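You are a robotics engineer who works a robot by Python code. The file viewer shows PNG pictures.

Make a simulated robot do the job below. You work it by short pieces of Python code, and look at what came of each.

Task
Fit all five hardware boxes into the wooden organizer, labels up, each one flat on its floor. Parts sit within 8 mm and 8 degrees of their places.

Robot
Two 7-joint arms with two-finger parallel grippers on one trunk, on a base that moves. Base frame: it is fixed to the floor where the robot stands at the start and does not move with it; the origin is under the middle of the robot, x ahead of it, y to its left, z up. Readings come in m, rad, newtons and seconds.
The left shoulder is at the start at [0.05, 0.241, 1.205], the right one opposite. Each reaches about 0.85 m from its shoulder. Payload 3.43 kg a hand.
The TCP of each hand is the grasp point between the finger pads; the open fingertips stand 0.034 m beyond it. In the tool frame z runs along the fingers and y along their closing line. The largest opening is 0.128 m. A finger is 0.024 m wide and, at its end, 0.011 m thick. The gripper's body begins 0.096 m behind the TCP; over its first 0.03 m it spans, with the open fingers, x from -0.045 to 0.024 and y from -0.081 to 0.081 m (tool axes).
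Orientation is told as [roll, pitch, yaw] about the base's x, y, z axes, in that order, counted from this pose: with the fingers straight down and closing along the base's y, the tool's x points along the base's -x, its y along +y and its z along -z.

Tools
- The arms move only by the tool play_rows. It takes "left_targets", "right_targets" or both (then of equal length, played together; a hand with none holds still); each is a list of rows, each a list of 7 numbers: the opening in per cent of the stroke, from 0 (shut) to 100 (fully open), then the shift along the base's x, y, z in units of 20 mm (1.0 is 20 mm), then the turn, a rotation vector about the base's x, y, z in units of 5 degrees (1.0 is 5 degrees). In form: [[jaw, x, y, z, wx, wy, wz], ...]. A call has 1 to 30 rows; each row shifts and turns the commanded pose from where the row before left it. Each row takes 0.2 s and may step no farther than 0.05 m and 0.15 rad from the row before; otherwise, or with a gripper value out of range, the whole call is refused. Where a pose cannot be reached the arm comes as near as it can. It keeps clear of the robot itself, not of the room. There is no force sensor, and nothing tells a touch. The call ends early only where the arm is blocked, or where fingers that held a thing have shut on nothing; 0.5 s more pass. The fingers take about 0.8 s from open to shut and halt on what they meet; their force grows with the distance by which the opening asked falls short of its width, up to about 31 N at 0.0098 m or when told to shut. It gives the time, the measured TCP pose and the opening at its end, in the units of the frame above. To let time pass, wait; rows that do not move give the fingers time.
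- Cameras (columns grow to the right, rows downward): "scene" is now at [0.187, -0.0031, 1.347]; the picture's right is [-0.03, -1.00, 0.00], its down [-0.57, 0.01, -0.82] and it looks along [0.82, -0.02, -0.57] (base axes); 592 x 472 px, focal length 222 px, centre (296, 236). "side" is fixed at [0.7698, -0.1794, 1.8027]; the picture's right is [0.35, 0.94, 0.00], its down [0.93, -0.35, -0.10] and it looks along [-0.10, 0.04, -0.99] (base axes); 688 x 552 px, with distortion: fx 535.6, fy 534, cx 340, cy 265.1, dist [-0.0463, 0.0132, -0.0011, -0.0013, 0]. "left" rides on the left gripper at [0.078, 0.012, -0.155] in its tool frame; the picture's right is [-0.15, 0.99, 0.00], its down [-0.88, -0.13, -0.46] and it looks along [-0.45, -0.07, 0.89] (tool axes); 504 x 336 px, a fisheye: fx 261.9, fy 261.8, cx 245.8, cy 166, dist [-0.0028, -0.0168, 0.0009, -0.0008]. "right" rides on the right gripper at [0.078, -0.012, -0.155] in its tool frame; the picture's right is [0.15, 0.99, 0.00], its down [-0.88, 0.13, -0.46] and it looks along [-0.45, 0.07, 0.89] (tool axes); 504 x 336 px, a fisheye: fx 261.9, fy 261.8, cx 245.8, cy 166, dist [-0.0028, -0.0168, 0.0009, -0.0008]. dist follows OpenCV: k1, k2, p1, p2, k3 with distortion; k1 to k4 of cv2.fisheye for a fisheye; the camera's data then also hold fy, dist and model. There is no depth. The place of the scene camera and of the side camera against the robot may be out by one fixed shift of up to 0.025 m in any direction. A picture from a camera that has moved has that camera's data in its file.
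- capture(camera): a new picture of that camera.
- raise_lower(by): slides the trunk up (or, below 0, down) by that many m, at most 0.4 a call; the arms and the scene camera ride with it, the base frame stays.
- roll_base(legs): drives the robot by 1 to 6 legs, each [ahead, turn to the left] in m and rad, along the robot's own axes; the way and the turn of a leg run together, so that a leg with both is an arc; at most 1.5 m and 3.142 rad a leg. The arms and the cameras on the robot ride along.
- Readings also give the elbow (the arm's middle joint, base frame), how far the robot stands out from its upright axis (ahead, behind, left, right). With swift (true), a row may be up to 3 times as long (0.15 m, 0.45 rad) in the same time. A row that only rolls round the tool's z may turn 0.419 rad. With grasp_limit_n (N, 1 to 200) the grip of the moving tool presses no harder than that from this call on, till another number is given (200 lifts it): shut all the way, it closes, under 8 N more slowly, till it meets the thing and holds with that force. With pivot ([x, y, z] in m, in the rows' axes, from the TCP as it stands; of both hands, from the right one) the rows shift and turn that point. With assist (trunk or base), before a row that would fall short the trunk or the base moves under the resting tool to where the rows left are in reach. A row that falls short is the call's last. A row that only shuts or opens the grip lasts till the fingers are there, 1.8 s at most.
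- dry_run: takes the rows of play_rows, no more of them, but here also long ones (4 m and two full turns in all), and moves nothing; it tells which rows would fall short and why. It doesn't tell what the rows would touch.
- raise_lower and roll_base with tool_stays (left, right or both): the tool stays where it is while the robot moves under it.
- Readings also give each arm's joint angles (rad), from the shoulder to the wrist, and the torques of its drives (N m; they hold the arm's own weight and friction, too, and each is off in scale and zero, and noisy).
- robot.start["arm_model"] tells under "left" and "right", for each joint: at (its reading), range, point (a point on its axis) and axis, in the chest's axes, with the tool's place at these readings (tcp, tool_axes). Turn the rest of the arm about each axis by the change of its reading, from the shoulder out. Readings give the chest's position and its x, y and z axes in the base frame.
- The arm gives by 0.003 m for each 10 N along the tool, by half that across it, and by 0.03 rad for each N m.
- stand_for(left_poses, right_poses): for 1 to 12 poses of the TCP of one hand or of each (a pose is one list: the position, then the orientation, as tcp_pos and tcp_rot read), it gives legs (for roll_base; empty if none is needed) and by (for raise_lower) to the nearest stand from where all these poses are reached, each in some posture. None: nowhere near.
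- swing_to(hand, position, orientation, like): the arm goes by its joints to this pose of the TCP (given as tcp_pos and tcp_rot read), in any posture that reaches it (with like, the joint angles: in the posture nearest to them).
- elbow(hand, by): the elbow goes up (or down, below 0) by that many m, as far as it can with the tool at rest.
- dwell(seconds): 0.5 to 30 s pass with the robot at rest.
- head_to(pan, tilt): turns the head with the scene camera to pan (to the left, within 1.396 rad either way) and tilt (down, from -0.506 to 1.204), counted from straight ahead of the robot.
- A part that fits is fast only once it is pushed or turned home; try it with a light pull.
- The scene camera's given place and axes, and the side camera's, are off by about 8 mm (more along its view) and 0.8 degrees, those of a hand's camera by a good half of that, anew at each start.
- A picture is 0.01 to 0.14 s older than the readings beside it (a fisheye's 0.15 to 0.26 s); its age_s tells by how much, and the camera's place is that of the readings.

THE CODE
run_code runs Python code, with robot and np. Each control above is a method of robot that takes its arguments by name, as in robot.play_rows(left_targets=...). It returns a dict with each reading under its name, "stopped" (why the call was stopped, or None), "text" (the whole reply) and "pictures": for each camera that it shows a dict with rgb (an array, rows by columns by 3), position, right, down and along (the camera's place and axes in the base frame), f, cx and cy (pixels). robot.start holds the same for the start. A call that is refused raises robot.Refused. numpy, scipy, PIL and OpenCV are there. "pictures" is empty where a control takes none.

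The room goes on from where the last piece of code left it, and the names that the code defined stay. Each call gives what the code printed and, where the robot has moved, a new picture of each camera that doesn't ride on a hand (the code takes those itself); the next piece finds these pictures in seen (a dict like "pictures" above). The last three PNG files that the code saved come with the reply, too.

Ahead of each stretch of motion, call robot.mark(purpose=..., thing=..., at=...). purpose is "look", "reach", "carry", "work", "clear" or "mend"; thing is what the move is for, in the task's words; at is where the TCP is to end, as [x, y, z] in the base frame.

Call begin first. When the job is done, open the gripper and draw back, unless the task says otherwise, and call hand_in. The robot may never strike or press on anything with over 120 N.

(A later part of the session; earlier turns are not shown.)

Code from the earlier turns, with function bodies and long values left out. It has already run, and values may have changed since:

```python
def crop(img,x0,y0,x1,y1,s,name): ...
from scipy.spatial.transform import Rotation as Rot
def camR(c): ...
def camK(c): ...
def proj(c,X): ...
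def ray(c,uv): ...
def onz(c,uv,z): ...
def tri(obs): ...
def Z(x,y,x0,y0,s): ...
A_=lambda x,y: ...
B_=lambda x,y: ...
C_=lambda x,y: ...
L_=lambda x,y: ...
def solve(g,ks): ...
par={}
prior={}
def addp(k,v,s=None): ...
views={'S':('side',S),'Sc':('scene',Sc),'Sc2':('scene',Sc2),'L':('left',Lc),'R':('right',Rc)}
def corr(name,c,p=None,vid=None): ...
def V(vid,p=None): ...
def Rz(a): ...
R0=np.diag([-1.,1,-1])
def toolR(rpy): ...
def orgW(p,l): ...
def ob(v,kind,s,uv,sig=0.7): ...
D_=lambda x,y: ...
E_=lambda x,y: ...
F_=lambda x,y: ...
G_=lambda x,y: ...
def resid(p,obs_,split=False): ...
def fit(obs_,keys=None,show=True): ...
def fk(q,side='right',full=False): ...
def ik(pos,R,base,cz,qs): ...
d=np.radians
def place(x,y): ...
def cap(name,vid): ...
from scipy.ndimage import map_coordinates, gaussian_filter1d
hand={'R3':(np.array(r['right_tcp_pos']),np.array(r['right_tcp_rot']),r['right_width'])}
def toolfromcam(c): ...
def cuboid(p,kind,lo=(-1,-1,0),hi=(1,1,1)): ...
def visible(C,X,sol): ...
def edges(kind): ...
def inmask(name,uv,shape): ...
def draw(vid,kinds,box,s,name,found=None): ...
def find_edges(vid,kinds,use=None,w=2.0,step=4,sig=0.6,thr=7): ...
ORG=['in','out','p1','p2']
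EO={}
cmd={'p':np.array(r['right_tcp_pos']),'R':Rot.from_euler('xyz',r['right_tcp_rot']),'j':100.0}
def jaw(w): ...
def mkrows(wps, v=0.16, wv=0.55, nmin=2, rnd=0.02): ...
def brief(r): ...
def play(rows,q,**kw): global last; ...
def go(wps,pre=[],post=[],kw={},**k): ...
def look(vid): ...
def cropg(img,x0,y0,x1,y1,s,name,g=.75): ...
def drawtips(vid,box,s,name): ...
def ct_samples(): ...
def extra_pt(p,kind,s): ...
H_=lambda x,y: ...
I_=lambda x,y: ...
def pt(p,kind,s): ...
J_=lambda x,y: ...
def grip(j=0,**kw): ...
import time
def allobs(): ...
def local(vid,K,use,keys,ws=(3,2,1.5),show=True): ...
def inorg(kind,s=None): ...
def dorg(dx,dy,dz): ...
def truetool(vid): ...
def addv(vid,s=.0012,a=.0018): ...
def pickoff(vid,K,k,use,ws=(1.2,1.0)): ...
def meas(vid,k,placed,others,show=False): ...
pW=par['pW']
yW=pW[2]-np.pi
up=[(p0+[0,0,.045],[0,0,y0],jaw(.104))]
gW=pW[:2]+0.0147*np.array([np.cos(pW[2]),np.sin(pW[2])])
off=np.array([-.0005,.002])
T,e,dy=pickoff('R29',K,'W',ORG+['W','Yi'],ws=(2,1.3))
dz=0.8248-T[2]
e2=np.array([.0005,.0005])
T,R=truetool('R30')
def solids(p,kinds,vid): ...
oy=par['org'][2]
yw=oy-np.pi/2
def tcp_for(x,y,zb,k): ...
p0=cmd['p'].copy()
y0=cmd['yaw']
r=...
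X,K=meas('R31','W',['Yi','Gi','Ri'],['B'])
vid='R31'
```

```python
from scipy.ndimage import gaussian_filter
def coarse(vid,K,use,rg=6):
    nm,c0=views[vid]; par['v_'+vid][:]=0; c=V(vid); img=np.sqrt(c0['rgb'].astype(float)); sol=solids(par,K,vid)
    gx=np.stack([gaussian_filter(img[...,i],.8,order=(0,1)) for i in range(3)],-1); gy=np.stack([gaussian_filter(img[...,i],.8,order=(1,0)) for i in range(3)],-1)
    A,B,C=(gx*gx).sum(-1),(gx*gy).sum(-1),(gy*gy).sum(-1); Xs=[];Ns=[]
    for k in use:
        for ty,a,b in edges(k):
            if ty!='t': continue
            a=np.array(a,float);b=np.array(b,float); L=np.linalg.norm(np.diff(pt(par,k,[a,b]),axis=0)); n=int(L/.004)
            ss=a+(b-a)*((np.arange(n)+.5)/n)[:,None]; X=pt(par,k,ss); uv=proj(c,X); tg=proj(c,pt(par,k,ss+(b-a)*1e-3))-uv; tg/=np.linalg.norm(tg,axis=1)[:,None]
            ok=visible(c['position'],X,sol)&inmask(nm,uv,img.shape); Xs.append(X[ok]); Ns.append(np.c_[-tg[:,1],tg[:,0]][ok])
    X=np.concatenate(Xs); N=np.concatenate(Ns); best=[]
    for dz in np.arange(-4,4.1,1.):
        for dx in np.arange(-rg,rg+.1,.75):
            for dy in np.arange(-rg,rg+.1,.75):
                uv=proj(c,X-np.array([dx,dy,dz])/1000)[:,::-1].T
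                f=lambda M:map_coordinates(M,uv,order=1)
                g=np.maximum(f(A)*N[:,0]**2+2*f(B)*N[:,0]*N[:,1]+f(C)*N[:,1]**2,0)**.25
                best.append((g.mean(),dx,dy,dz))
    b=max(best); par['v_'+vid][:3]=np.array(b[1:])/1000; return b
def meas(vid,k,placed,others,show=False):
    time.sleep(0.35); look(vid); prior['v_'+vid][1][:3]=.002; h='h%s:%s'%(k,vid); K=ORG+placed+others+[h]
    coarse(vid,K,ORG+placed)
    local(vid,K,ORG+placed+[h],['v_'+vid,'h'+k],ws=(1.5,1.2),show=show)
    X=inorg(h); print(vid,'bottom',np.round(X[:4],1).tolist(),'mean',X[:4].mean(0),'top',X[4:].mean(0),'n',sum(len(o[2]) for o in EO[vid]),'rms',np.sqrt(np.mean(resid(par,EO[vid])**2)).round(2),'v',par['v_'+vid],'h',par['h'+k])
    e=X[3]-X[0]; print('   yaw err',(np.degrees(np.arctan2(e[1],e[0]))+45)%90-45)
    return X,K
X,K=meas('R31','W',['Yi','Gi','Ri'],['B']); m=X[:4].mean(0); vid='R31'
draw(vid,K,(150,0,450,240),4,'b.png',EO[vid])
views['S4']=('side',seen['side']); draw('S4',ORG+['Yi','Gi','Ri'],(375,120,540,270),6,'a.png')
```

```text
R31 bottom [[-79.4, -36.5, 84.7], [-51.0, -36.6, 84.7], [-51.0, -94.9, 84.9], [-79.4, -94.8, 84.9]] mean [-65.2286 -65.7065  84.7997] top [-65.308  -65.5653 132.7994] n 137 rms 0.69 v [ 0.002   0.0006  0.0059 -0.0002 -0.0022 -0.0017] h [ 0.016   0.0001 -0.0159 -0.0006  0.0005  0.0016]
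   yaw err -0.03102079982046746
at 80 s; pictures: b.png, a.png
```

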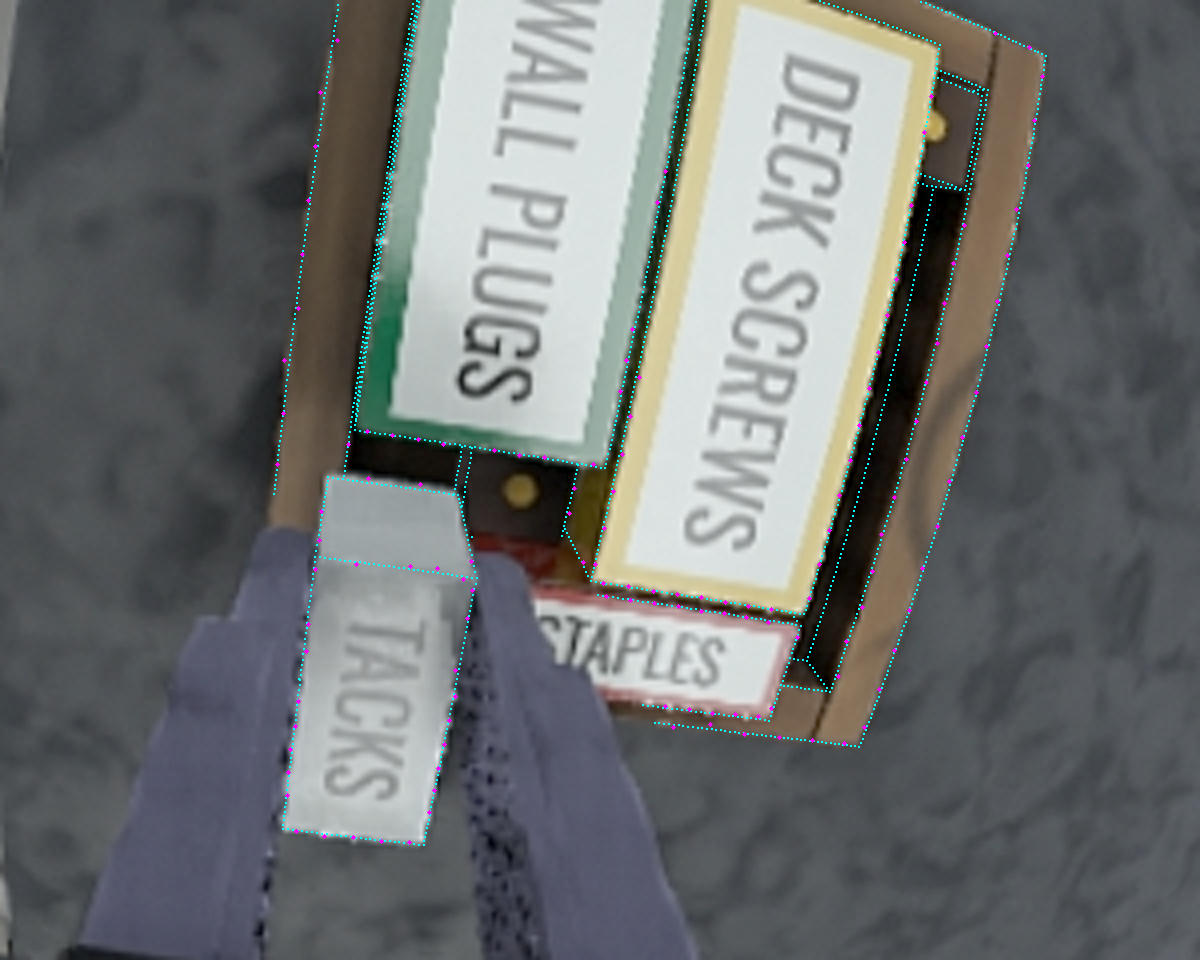

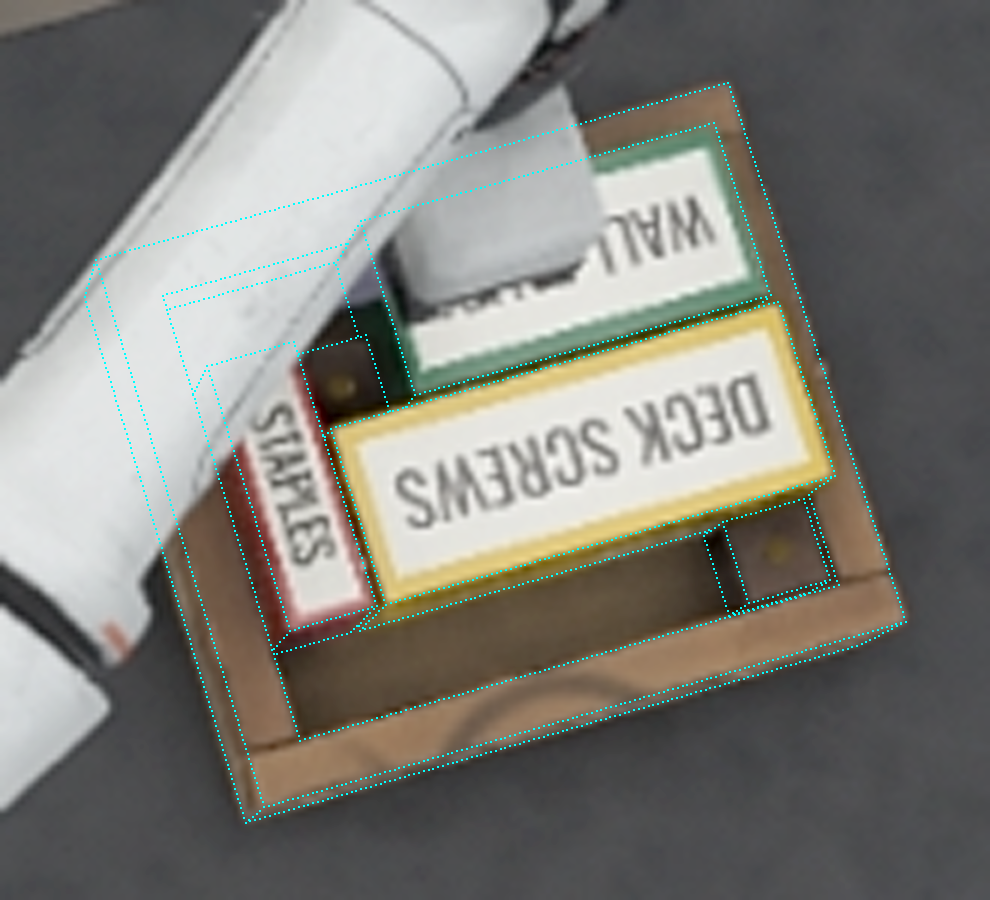

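```python
last=robot.dwell(seconds=0.5); brief(last)
X,K=meas('R31','W',['Yi','Gi','Ri'],['B']); m=X[:4].mean(0)
```

```text
stopped None t 80.4 pos [0.5607, 0.0632, 0.9029] rot [  0.    -0.29 -95.  ] w 0.0272 q [1.1, 1.026, -1.283, 2.232, -1.829, 1.625, 0.646] tau [8.47, 2.59, 3.21, 0.96, 0.05, -0.01, 0.0] elbow [0.7038, -0.2002, 1.1299] chest [0.1757, -0.09, 1.2045]
  cmd [0.5621 0.0669 0.9043] [  0.     0.   -95.19]
R31 bottom [[-80.7, -37.0, 77.2], [-52.3, -36.9, 77.2], [-52.2, -95.2, 77.2], [-80.6, -95.3, 77.2]] mean [-66.4592 -66.1319  77.181 ] top [-66.4123 -66.1055 125.181 ] n 156 rms 0.74 v [ 0.0011  0.0007 -0.0014  0.0001 -0.0006 -0.0015] h [ 0.0167  0.0002 -0.0163 -0.0017  0.0024  0.004 ]
   yaw err 0.14555177943050523
at 80 s; pictures: scene, side
```

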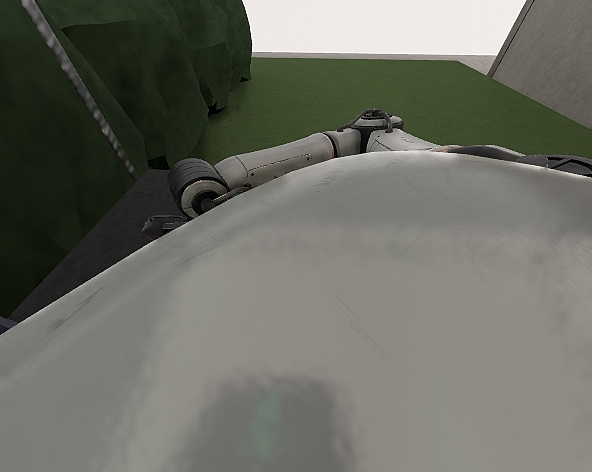

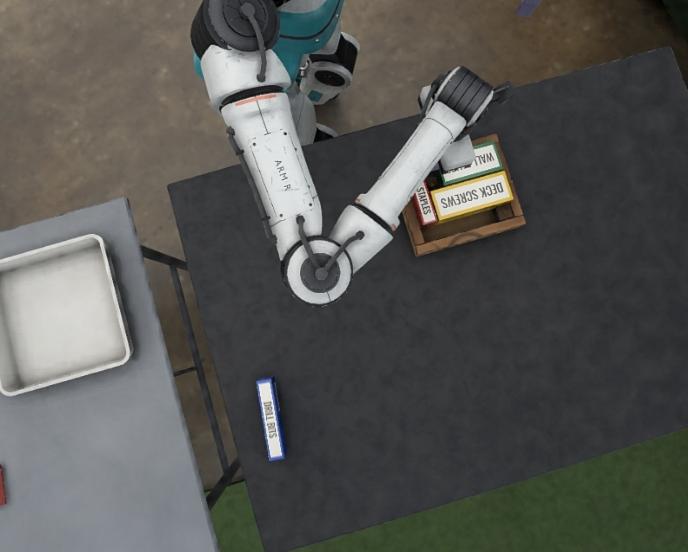

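```python
def rest():
    global last; last=robot.dwell(seconds=0.5)
p0=cmd['p'].copy(); yw=cmd['yaw']
r=go([(p0+dorg(6.1,5.8,-16),[0,0,yw],0),(p0+dorg(6.1,5.8,-28),[0,0,yw],0)],v=0.035,rnd=.002); rest()
X,K=meas('R32','W',['Yi','Gi','Ri'],['B']); m=X[:4].mean(0); vid='R32'
draw(vid,K,(180,40,420,240),6,'b.png',EO[vid]); cropg(views[vid][1]['rgb'],205,90,315,170,10,'a.png',.55)
```

```text
stopped None t 82.0 pos [0.5694, 0.0693, 0.8744] rot [  0.    -0.29 -95.11] w 0.0272 q [1.051, 1.014, -1.314, 2.173, -1.895, 1.569, 0.606] tau [8.08, 1.99, 3.44, 1.02, 0.01, 0.02, -0.01] elbow [0.7019, -0.1997, 1.1202] chest [0.1757, -0.09, 1.2045]
  cmd [0.5687 0.0721 0.8763] [  0.     0.   -95.19]
R32 bottom [[-72.8, -31.4, 47.7], [-44.4, -31.3, 47.8], [-44.2, -89.6, 47.8], [-72.6, -89.7, 47.8]] mean [-58.5076 -60.4968  47.7929] top [-58.5848 -60.4539  95.7928] n 126 rms 0.84 v [ 0.0001  0.0001 -0.0022  0.0009 -0.0014  0.0008] h [ 0.0167  0.0002 -0.0163 -0.0009  0.001   0.0014]
   yaw err 0.2746275828924496
at 82 s; pictures: scene, side, b.png, a.png
```

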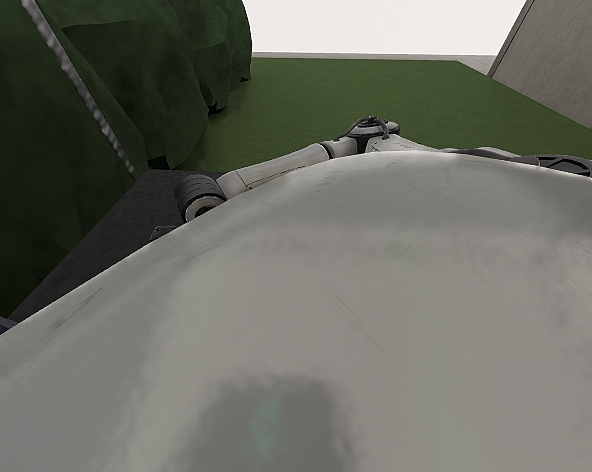

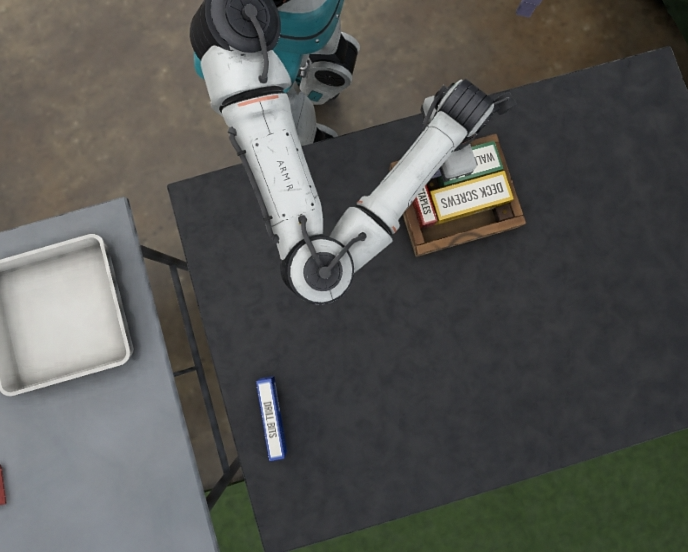

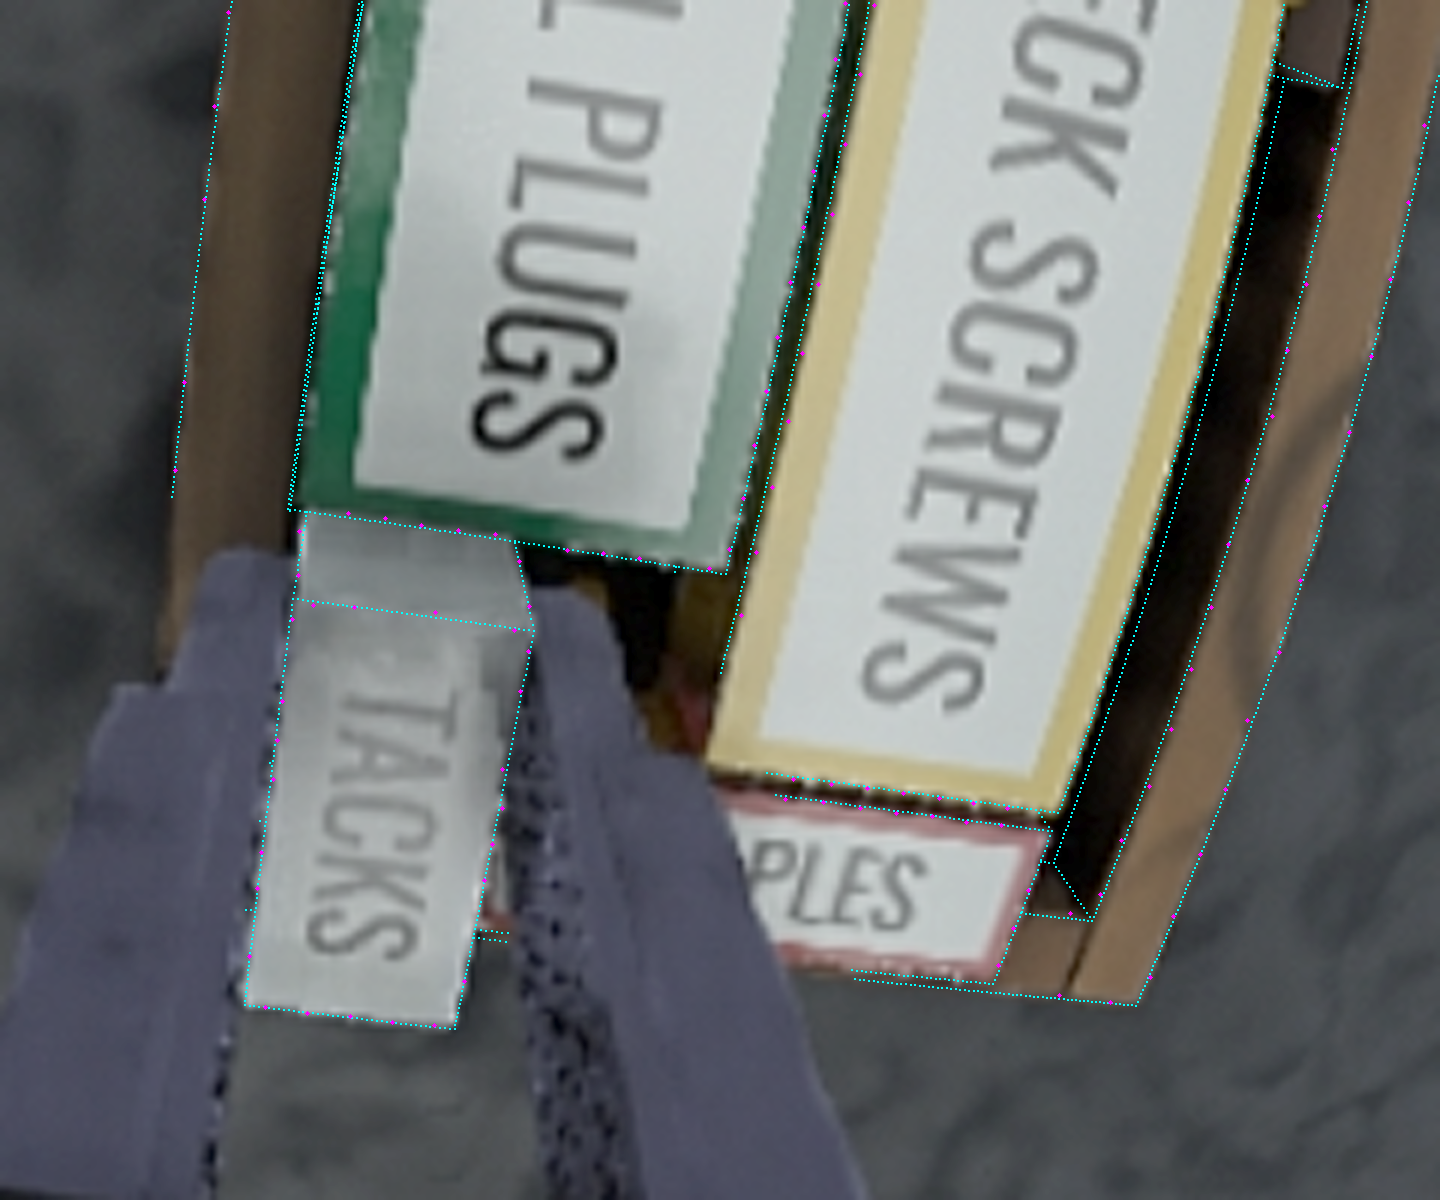

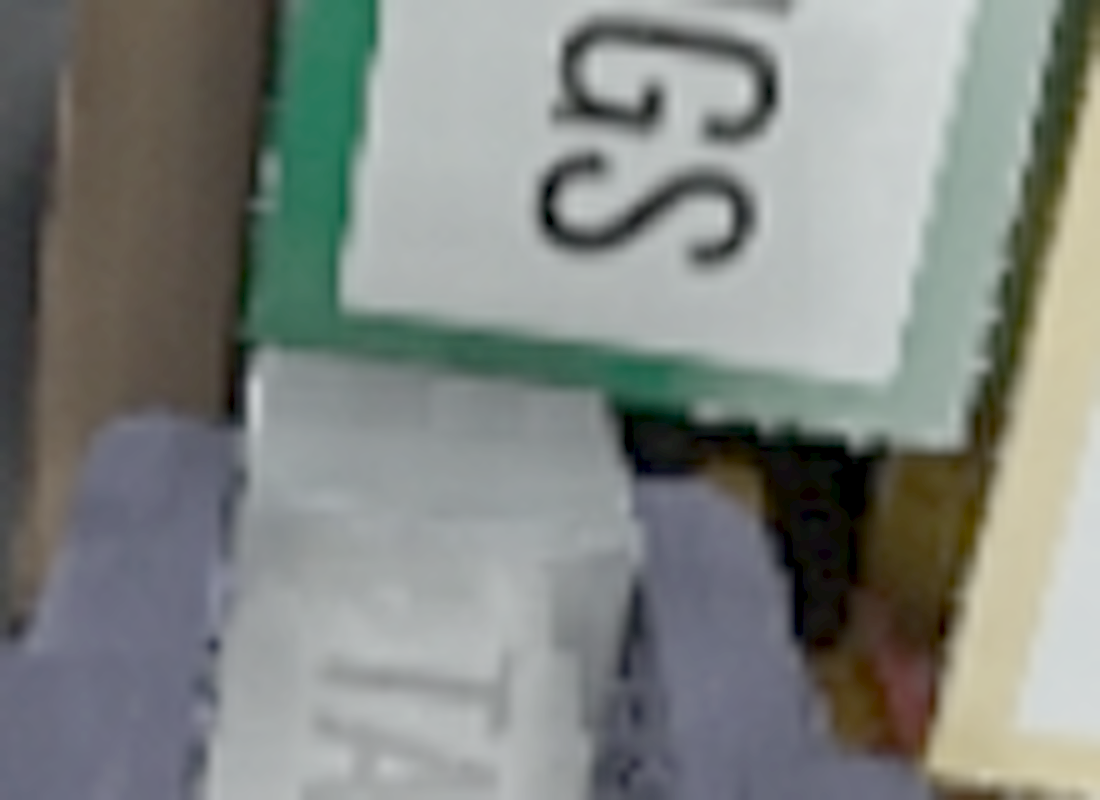

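```python
p0=cmd['p'].copy(); yw=cmd['yaw']-d(.15)
r=go([(p0+dorg(-1.7,.9,-.3),[0,0,yw],0),(p0+dorg(-1.7,.9,-7),[0,0,yw],0)],v=0.012,rnd=.0003); rest()
X,K=meas('R33','W',['Yi','Gi','Ri'],['B']); m=X[:4].mean(0); vid='R33'
if m[2]<42.5:
    r=go([(cmd['p']+dorg(np.clip((-60.3-m[0])*.7,-1,1),np.clip((-60.1-m[1])*.7,-1,1),23.0-m[2]),[0,0,yw],0)],v=0.03); rest()
    X,K=meas('R34','W',['Yi','Gi','Ri'],['B']); vid='R34'
draw(vid,K,(180,40,440,240),5,'b.png',EO[vid])
```

```text
stopped None t 83.7 pos [0.5673, 0.0702, 0.8687] rot [  0.    -0.29 -95.11] w 0.0272 q [1.04, 1.005, -1.321, 2.166, -1.913, 1.559, 0.609] tau [8.38, 1.88, 3.61, 1.1, 0.02, -0.07, -0.04] elbow [0.6991, -0.1981, 1.1186] chest [0.1757, -0.0901, 1.2045]
  cmd [0.5671 0.0731 0.8693] [  0.     0.   -95.34]
R33 bottom [[-75.2, -29.6, 42.8], [-46.8, -29.6, 42.8], [-46.7, -87.9, 43.0], [-75.1, -87.9, 43.0]] mean [-60.9652 -58.724   42.8983] top [-61.0068 -58.5005  90.8978] n 110 rms 0.91 v [ 0.0013  0.0019 -0.0015  0.0003 -0.0012 -0.0003] h [ 0.0164  0.0001 -0.0162 -0.0001  0.      0.0016]
   yaw err 0.08042692440443489
at 84 s; pictures: scene, side, b.png
```

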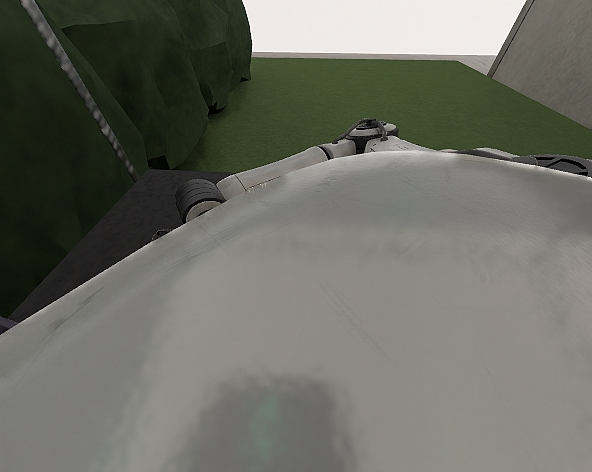

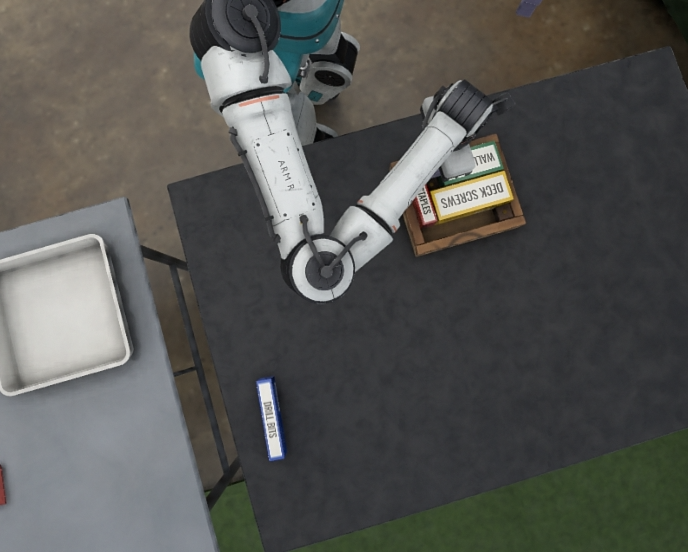

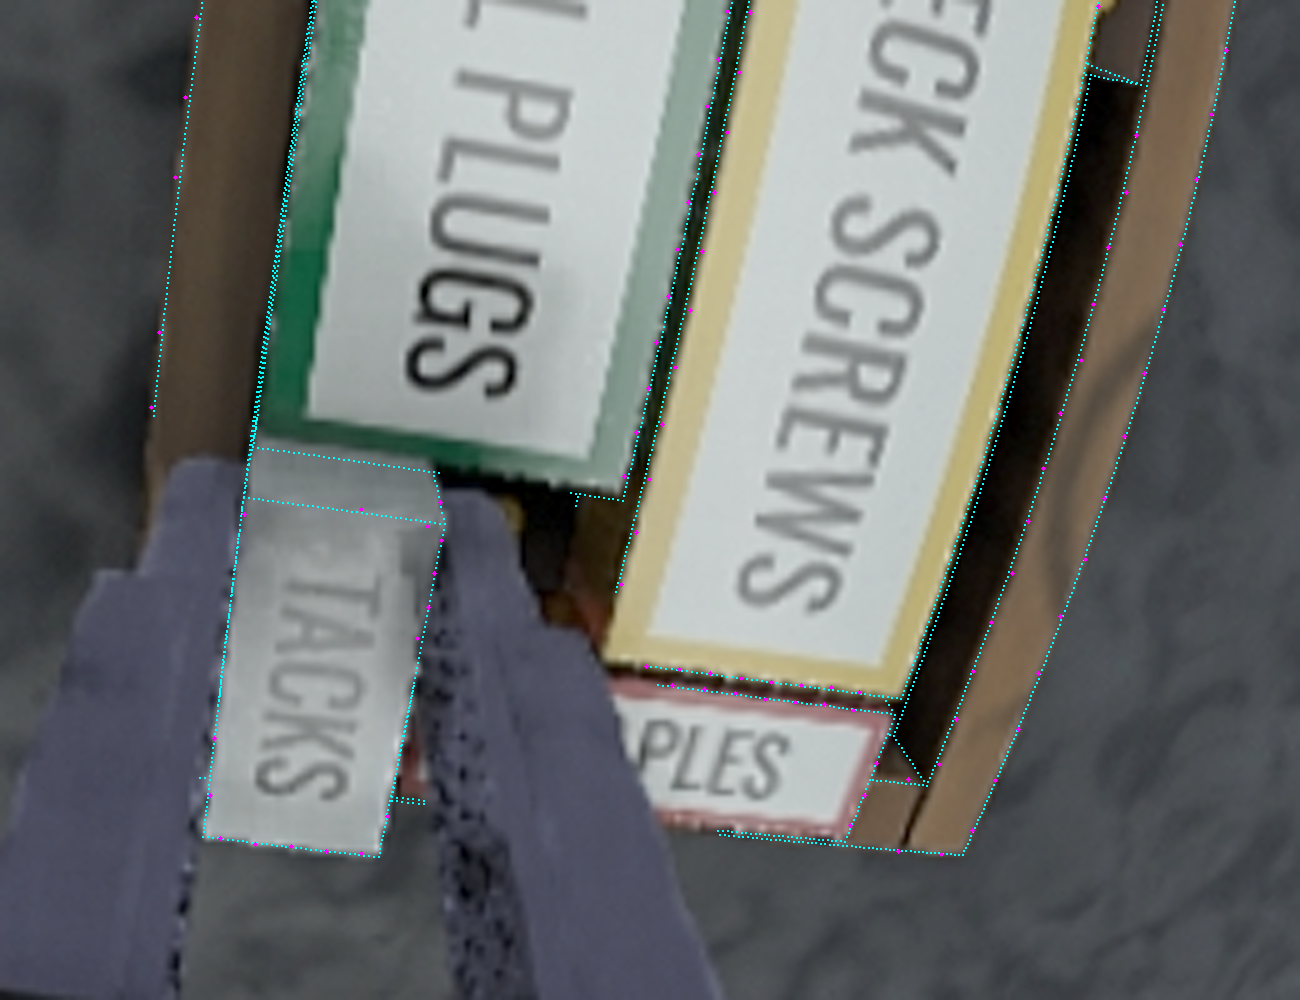

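```python
K0=ORG+['Yi','Gi','Ri']
ex=[o for o in find_edges('R33',K0,use=['Gi'],w=3,step=4)]
fit(EO['R33']+ex,keys=['v_R33']); local('R33',K,K0+['hW:R33'],['v_R33','hW'],ws=(1.5,1.2))
m=inorg('hW:R33')[:4].mean(0); print(m)
if m[2]<42.6:
    r=go([(cmd['p']+dorg(np.clip((-60.3-m[0])*.7,-1,1),np.clip((-60.3-m[1])*.7,-1,1),23.2-m[2]),[0,0,yw],0)],v=0.025); rest()
    X,K=meas('R34','W',['Yi','Gi','Ri'],['B']); vid='R34'
draw(vid,K,(180,40,440,240),5,'b.png',EO[vid])
```

```text
v_R33 [ 0.0017  0.001  -0.0014  0.002   0.0003  0.0016] +- [0.0003 0.0004 0.0003 0.0015 0.0014 0.0011]
rms 1.0619431888453283
v_R33 [ 0.0013  0.0017 -0.0016  0.0005 -0.0014 -0.0004] +- [0.0003 0.0004 0.0003 0.0015 0.0014 0.0013]
hW [ 0.0161 -0.     -0.016   0.0001 -0.0011  0.0019] +- [0.0004 0.0002 0.0005 0.004  0.0047 0.0058]
rms 0.8961840255245941
[-60.9948 -58.5948  42.9596]
at 84 s; pictures: b.png
```

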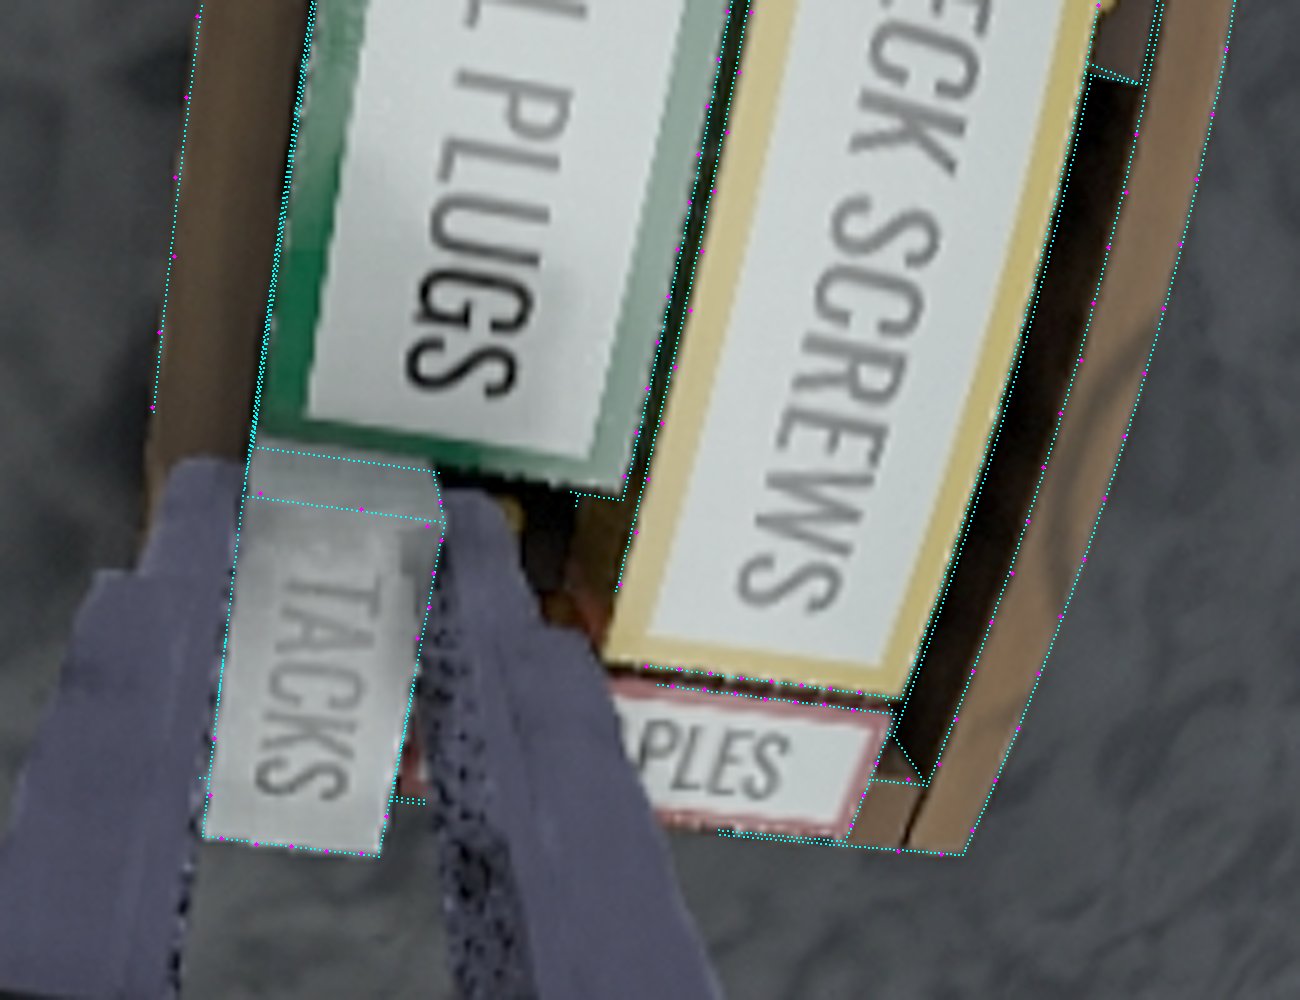

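```python
r=go([(cmd['p']+dorg(.4,-1.0,-7),[0,0,yw],0)],v=0.015); rest()
X,K=meas('R34','W',['Yi','Gi','Ri'],['B']); m=X[:4].mean(0); vid='R34'
if m[2]<39:
    r=go([(cmd['p']+dorg(np.clip((-60.3-m[0])*.7,-1,1),np.clip((-60.0-m[1])*.7,-1,1),23.2-m[2]),[0,0,yw],0)],v=0.025); rest()
    X,K=meas('R35','W',['Yi','Gi','Ri'],['B']); vid='R35'
draw(vid,K,(180,40,440,240),5,'b.png',EO[vid])
```

```text
stopped None t 85.2 pos [0.5666, 0.0689, 0.8618] rot [  0.    -0.34 -95.  ] w 0.0272 q [1.026, 1.004, -1.33, 2.159, -1.93, 1.545, 0.606] tau [8.53, 2.35, 3.13, 1.35, 0.01, 0.04, 0.08] elbow [0.6966, -0.2, 1.1158] chest [0.1757, -0.09, 1.2045]
  cmd [0.5674 0.0721 0.8623] [  0.     0.   -95.34]
R34 bottom [[-75.7, -29.5, 36.6], [-47.3, -29.4, 36.6], [-47.1, -87.7, 36.9], [-75.5, -87.8, 37.0]] mean [-61.402  -58.6301  36.7706] top [-61.3304 -58.3237  84.7695] n 115 rms 0.94 v [ 0.0001  0.0019 -0.0012  0.0002  0.0008 -0.0012] h [ 0.0156  0.0001 -0.0157 -0.0003 -0.0035  0.0017]
   yaw err 0.15499531339493444
stopped None t 87.1 pos [0.5689, 0.0686, 0.8476] rot [  0.    -0.34 -95.11] w 0.0272 q [0.998, 1.002, -1.346, 2.14, -1.963, 1.515, 0.595] tau [7.73, 2.18, 3.45, 1.65, -0.01, -0.01, -0.01] elbow [0.6977, -0.1994, 1.1108] chest [0.1757, -0.09, 1.2045]
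  cmd [0.5681 0.0711 0.8488] [  0.     0.   -95.34]
R35 bottom [[-74.3, -31.0, 22.3], [-45.9, -30.9, 22.2], [-45.7, -89.2, 22.5], [-74.1, -89.3, 22.5]] mean [-60.0066 -60.0538  22.3786] top [-59.9154 -59.8677  70.3781] n 121 rms 0.87 v [-0.0004  0.0021 -0.0005  0.0004  0.0014 -0.002 ] h [ 0.0164  0.0002 -0.0162 -0.0002 -0.0005  0.0034]
   yaw err 0.19557932618681662
at 88 s; pictures: scene, side, b.png
```

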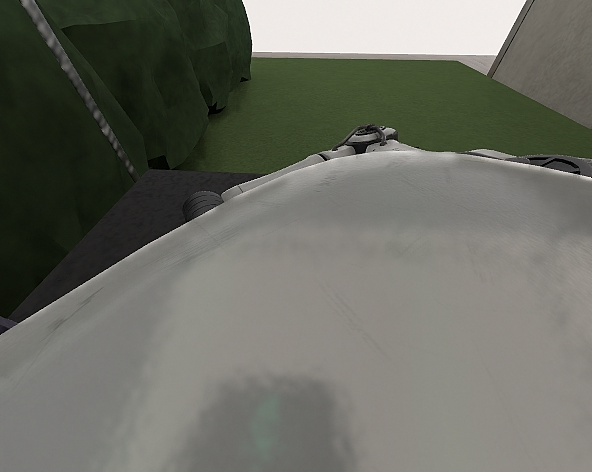

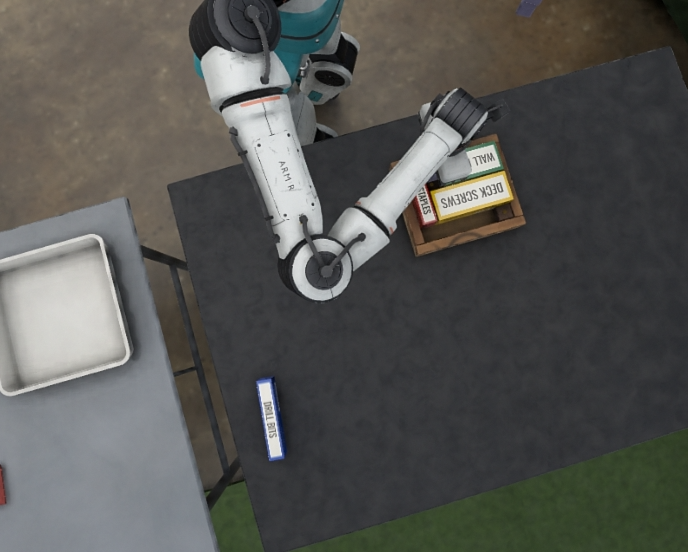

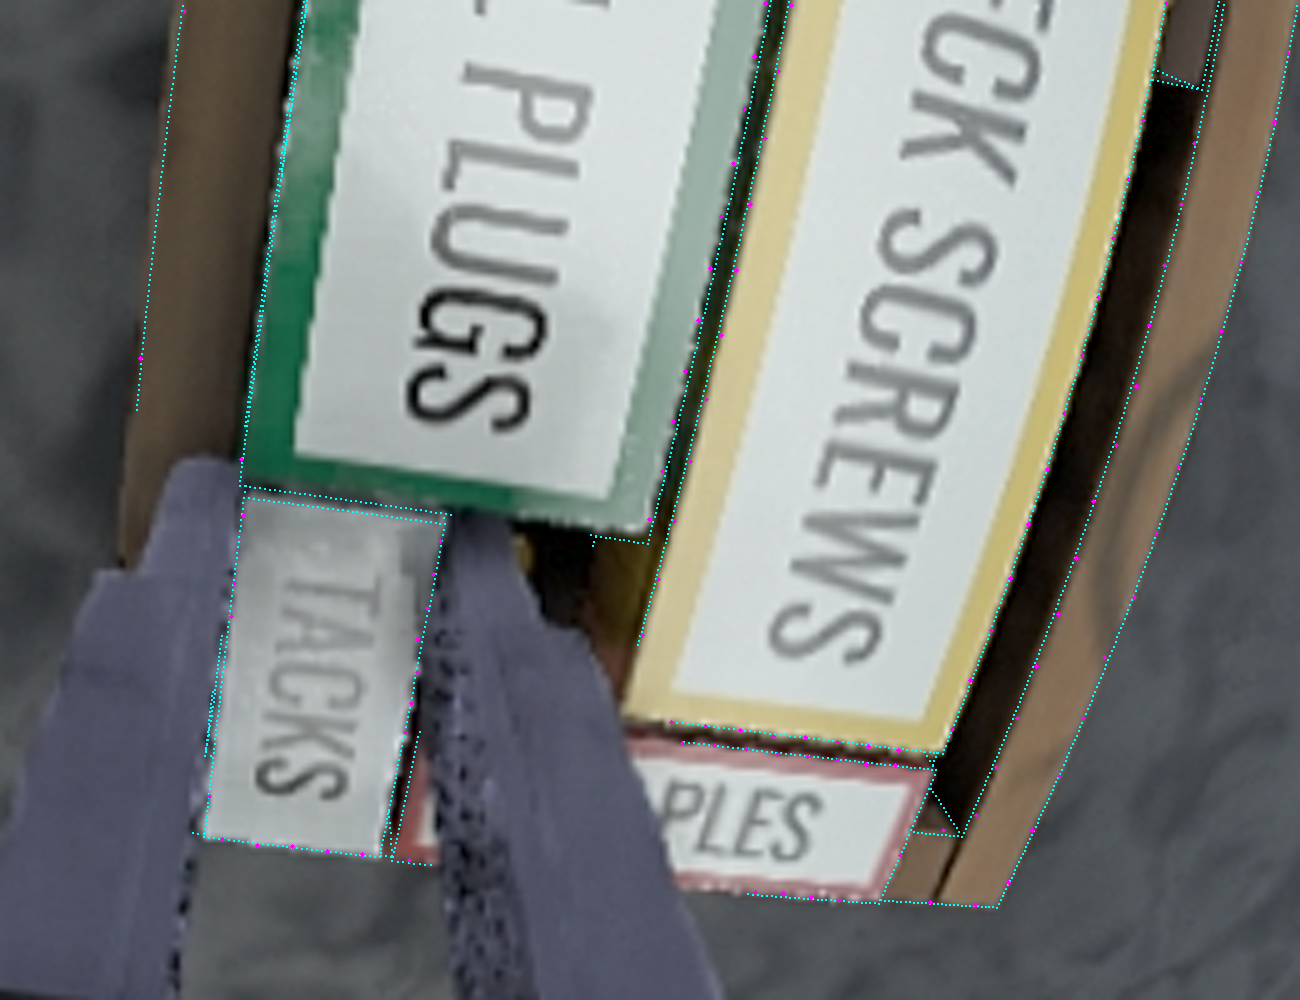

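```python
X=pt(par,'hW:R35',[(0,0,0)])[0]; addp('pWi',[X[0],X[1],par['org'][2]+np.pi/2],[.005,.005,.03])
p0=cmd['p'].copy(); y0=cmd['yaw']; pB=par['pB']; yB=pB[2]
up=[(p0+[0,0,.047],[0,0,y0],jaw(.040))]; off=np.array([-.0005,.002])
toB=[([pB[0]-.025,pB[1]+.03,0.895],[0,0,yB],jaw(.058)),([*(pB[:2]+off),0.868],[0,0,yB],jaw(.058))]
rows,q=mkrows(up+toB+[([pB[0],pB[1],0.83],[0,0,yB],50)],v=.18,wv=.6); t=robot.dry_run(right_targets=rows)['text']; print(len(rows),t)
if t.startswith('every row'):
    robot.mark(purpose="clear",thing="tacks box",at=[float(v) for v in up[0][0]])
    cmd['j']=jaw(.04); go(up,pre=[[jaw(.04),0,0,0,0,0,0]],v=.06); look('R36')
    robot.mark(purpose="reach",thing="drill bits box",at=[float(pB[0]),float(pB[1]),0.834])
    go(toB,v=.18,wv=.6); rest(); look('R37')
    K=ORG+['Yi','Gi','Ri','Wi','B']; draw('R37',K,(0,0,504,280),3,'b.png')
    cap('side','S5'); draw('S5',K,(375,120,540,270),6,'a.png')
```

```text
20 every row is in reach
stopped None t 89.8 pos [0.5685, 0.0675, 0.8951] rot [  0.    -0.29 -95.11] w 0.0405 q [1.077, 1.019, -1.278, 2.197, -1.852, 1.613, 0.616] tau [8.45, 1.73, 3.28, 0.81, 0.07, 0.04, 0.01] elbow [0.7022, -0.1987, 1.1277] chest [0.1756, -0.09, 1.2045]
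  cmd [0.5681 0.0711 0.8958] [  0.     0.   -95.34]
stopped None t 93.9 pos [0.9028, -0.3838, 0.8684] rot [  0.06   0.23 -10.94] w 0.0577 q [1.077, 1.789, -1.682, 1.045, -1.147, 1.127, -2.836] tau [0.68, 8.56, 2.75, -2.63, 0.02, -0.02, 0.04] elbow [0.6314, -0.396, 1.2267] chest [0.1755, -0.0901, 1.2043]
  cmd [ 0.9026 -0.3808  0.868 ] [  0.     0.   -11.11]
at 94 s; pictures: scene, side, b.png, a.png
```

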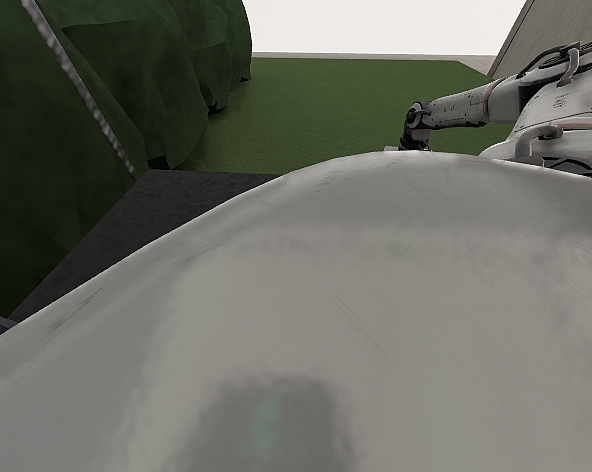

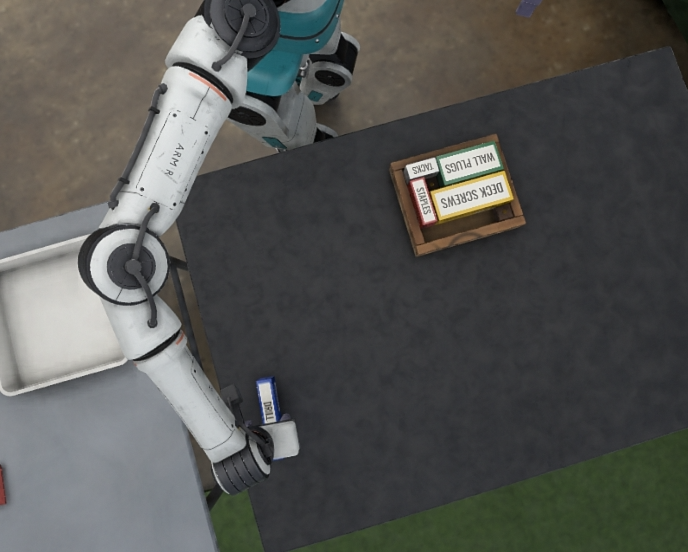

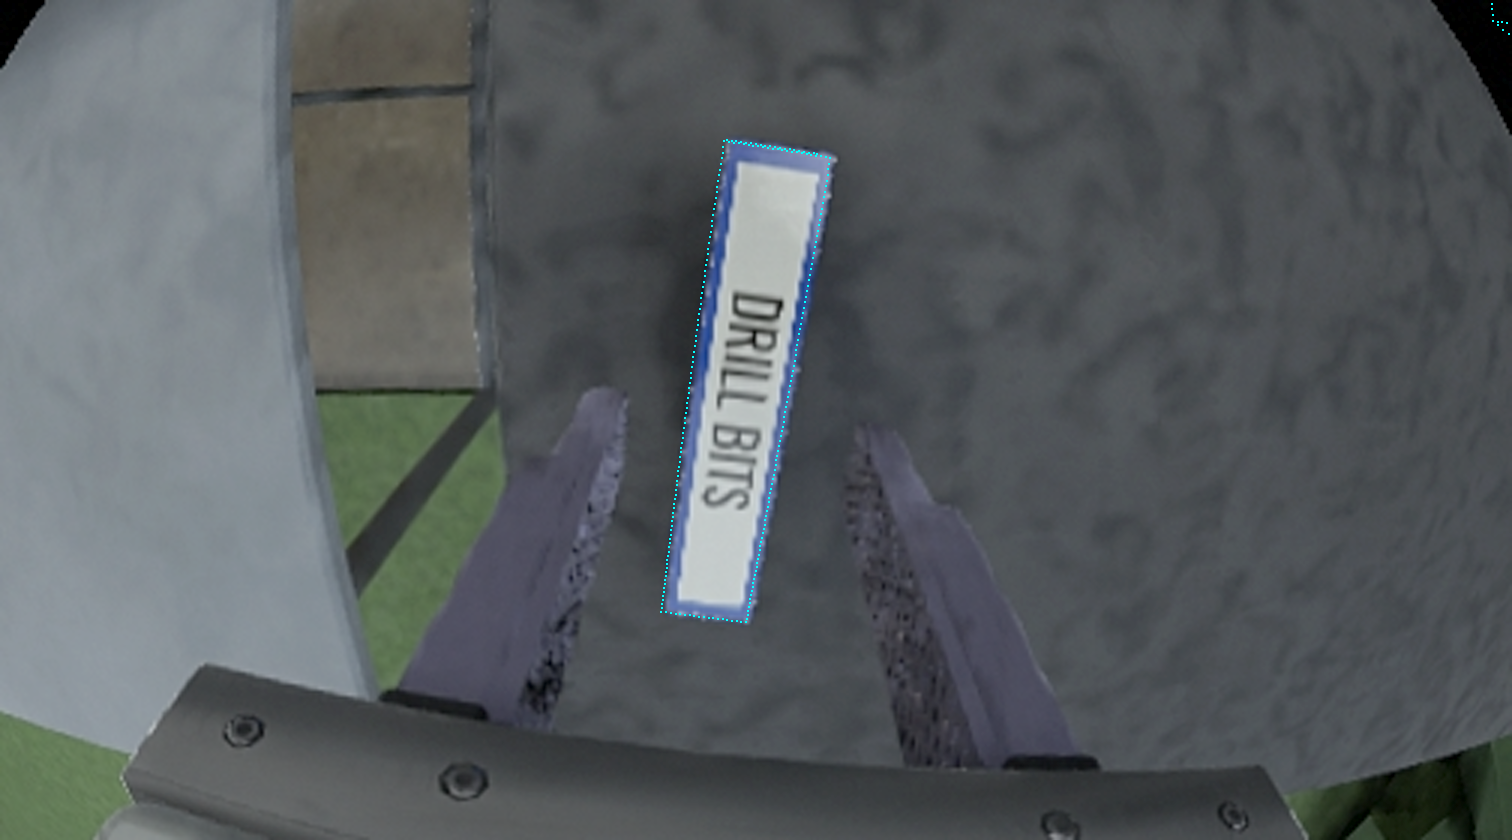

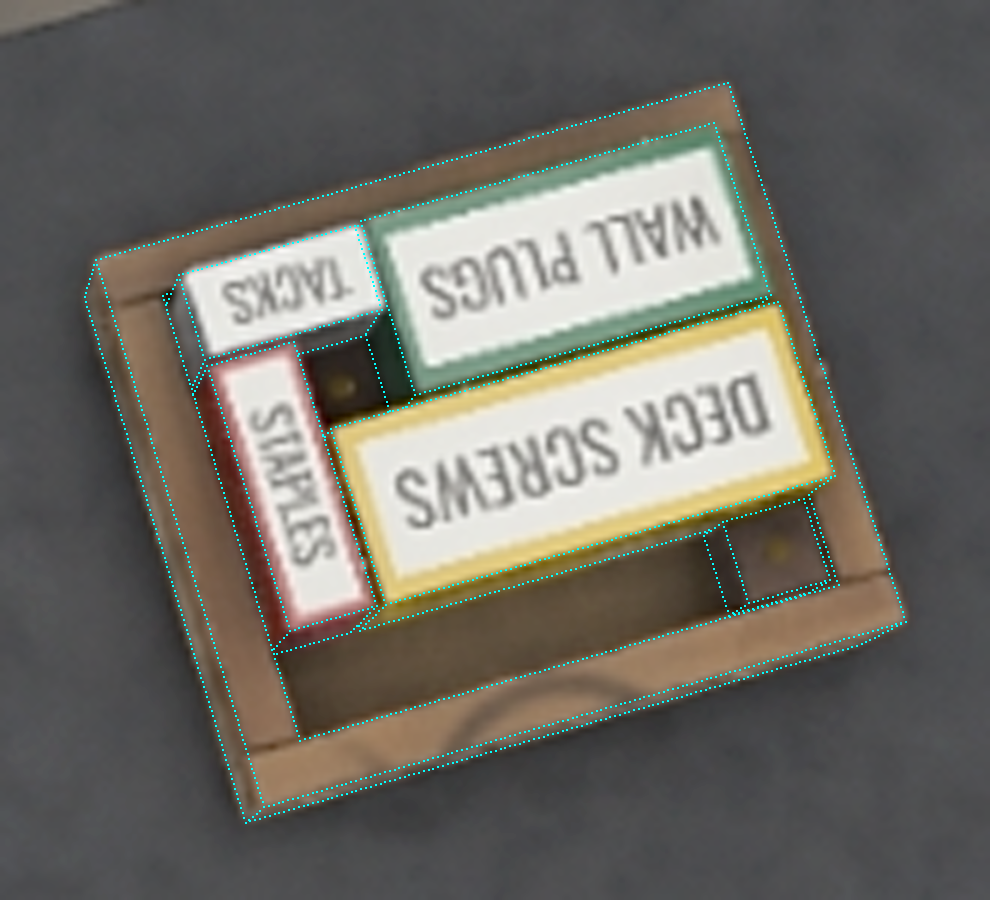

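```python
local('R37',K,['B'],['v_R37'],ws=(1.5,1.2)); T,R=truetool('R37'); yaw=Rot.from_matrix(R@R0).as_euler('xyz')[2]
e=par['pB'][:2]-T[:2]; dy=par['pB'][2]-yaw; print(T,e,np.degrees(dy))
draw('R37',K,(170,35,330,220),6,'a.png',EO['R37'])
assert np.linalg.norm(e)<.004 and abs(dy)<d(1)
p0=cmd['p'].copy(); yw=cmd['yaw']+dy; dz=0.8335-(T[2]+0.868)/2
r=go([(p0+[*e,dz],[0,0,yw],jaw(.056))],v=0.06,rnd=.004)
if abs(r['right_tcp_pos'][2]-cmd['p'][2])<0.004: grip(0)
look('R38'); addp('hB',[0,0,-.0247,0,0,0],[.003,.0004,.0015,.005,.006,.006])
K=['hB:R38']; local('R38',K,K,['hB'],ws=(1.5,1.2)); draw('R38',K,(150,30,350,245),5,'b.png',EO['R38'])
```

```text
v_R37 [ 0.0001 -0.0009 -0.0008 -0.0004  0.0001 -0.0012] +- [0.0007 0.0004 0.0008 0.0017 0.0017 0.0014]
rms 0.3273936582091364
[ 0.9048 -0.3833  0.8674] [-0.0018  0.0005] -0.10483678712090092
stopped None t 95.6 pos [0.902, -0.382, 0.8336] rot [  0.06   0.11 -10.94] w 0.0577 q [1.052, 1.73, -1.787, 1.002, -1.054, 1.03, -2.871] tau [1.15, 8.5, 2.26, -2.95, -0.03, 0.02, 0.07] elbow [0.6407, -0.3853, 1.2154] chest [0.1757, -0.0901, 1.2043]
  cmd [ 0.9008 -0.3804  0.8338] [  0.     0.   -11.21]
stopped None t 97.0 pos [0.9019, -0.3821, 0.8337] rot [  0.06   0.11 -11.06] w 0.0277 q [1.052, 1.73, -1.787, 1.004, -1.054, 1.03, -2.871] tau [1.18, 8.59, 2.37, -3.21, 0.01, 0.08, 0.02] elbow [0.6392, -0.3836, 1.2179] chest [0.1756, -0.09, 1.2043]
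  cmd [ 0.9008 -0.3804  0.8338] [  0.     0.   -11.21]
hB [-0.0005 -0.0003 -0.0237  0.0001 -0.0004 -0.0003] +- [0.0009 0.0001 0.0008 0.005  0.0058 0.0019]
rms 0.6316618252566777
at 97 s; pictures: scene, side, a.png, b.png
```

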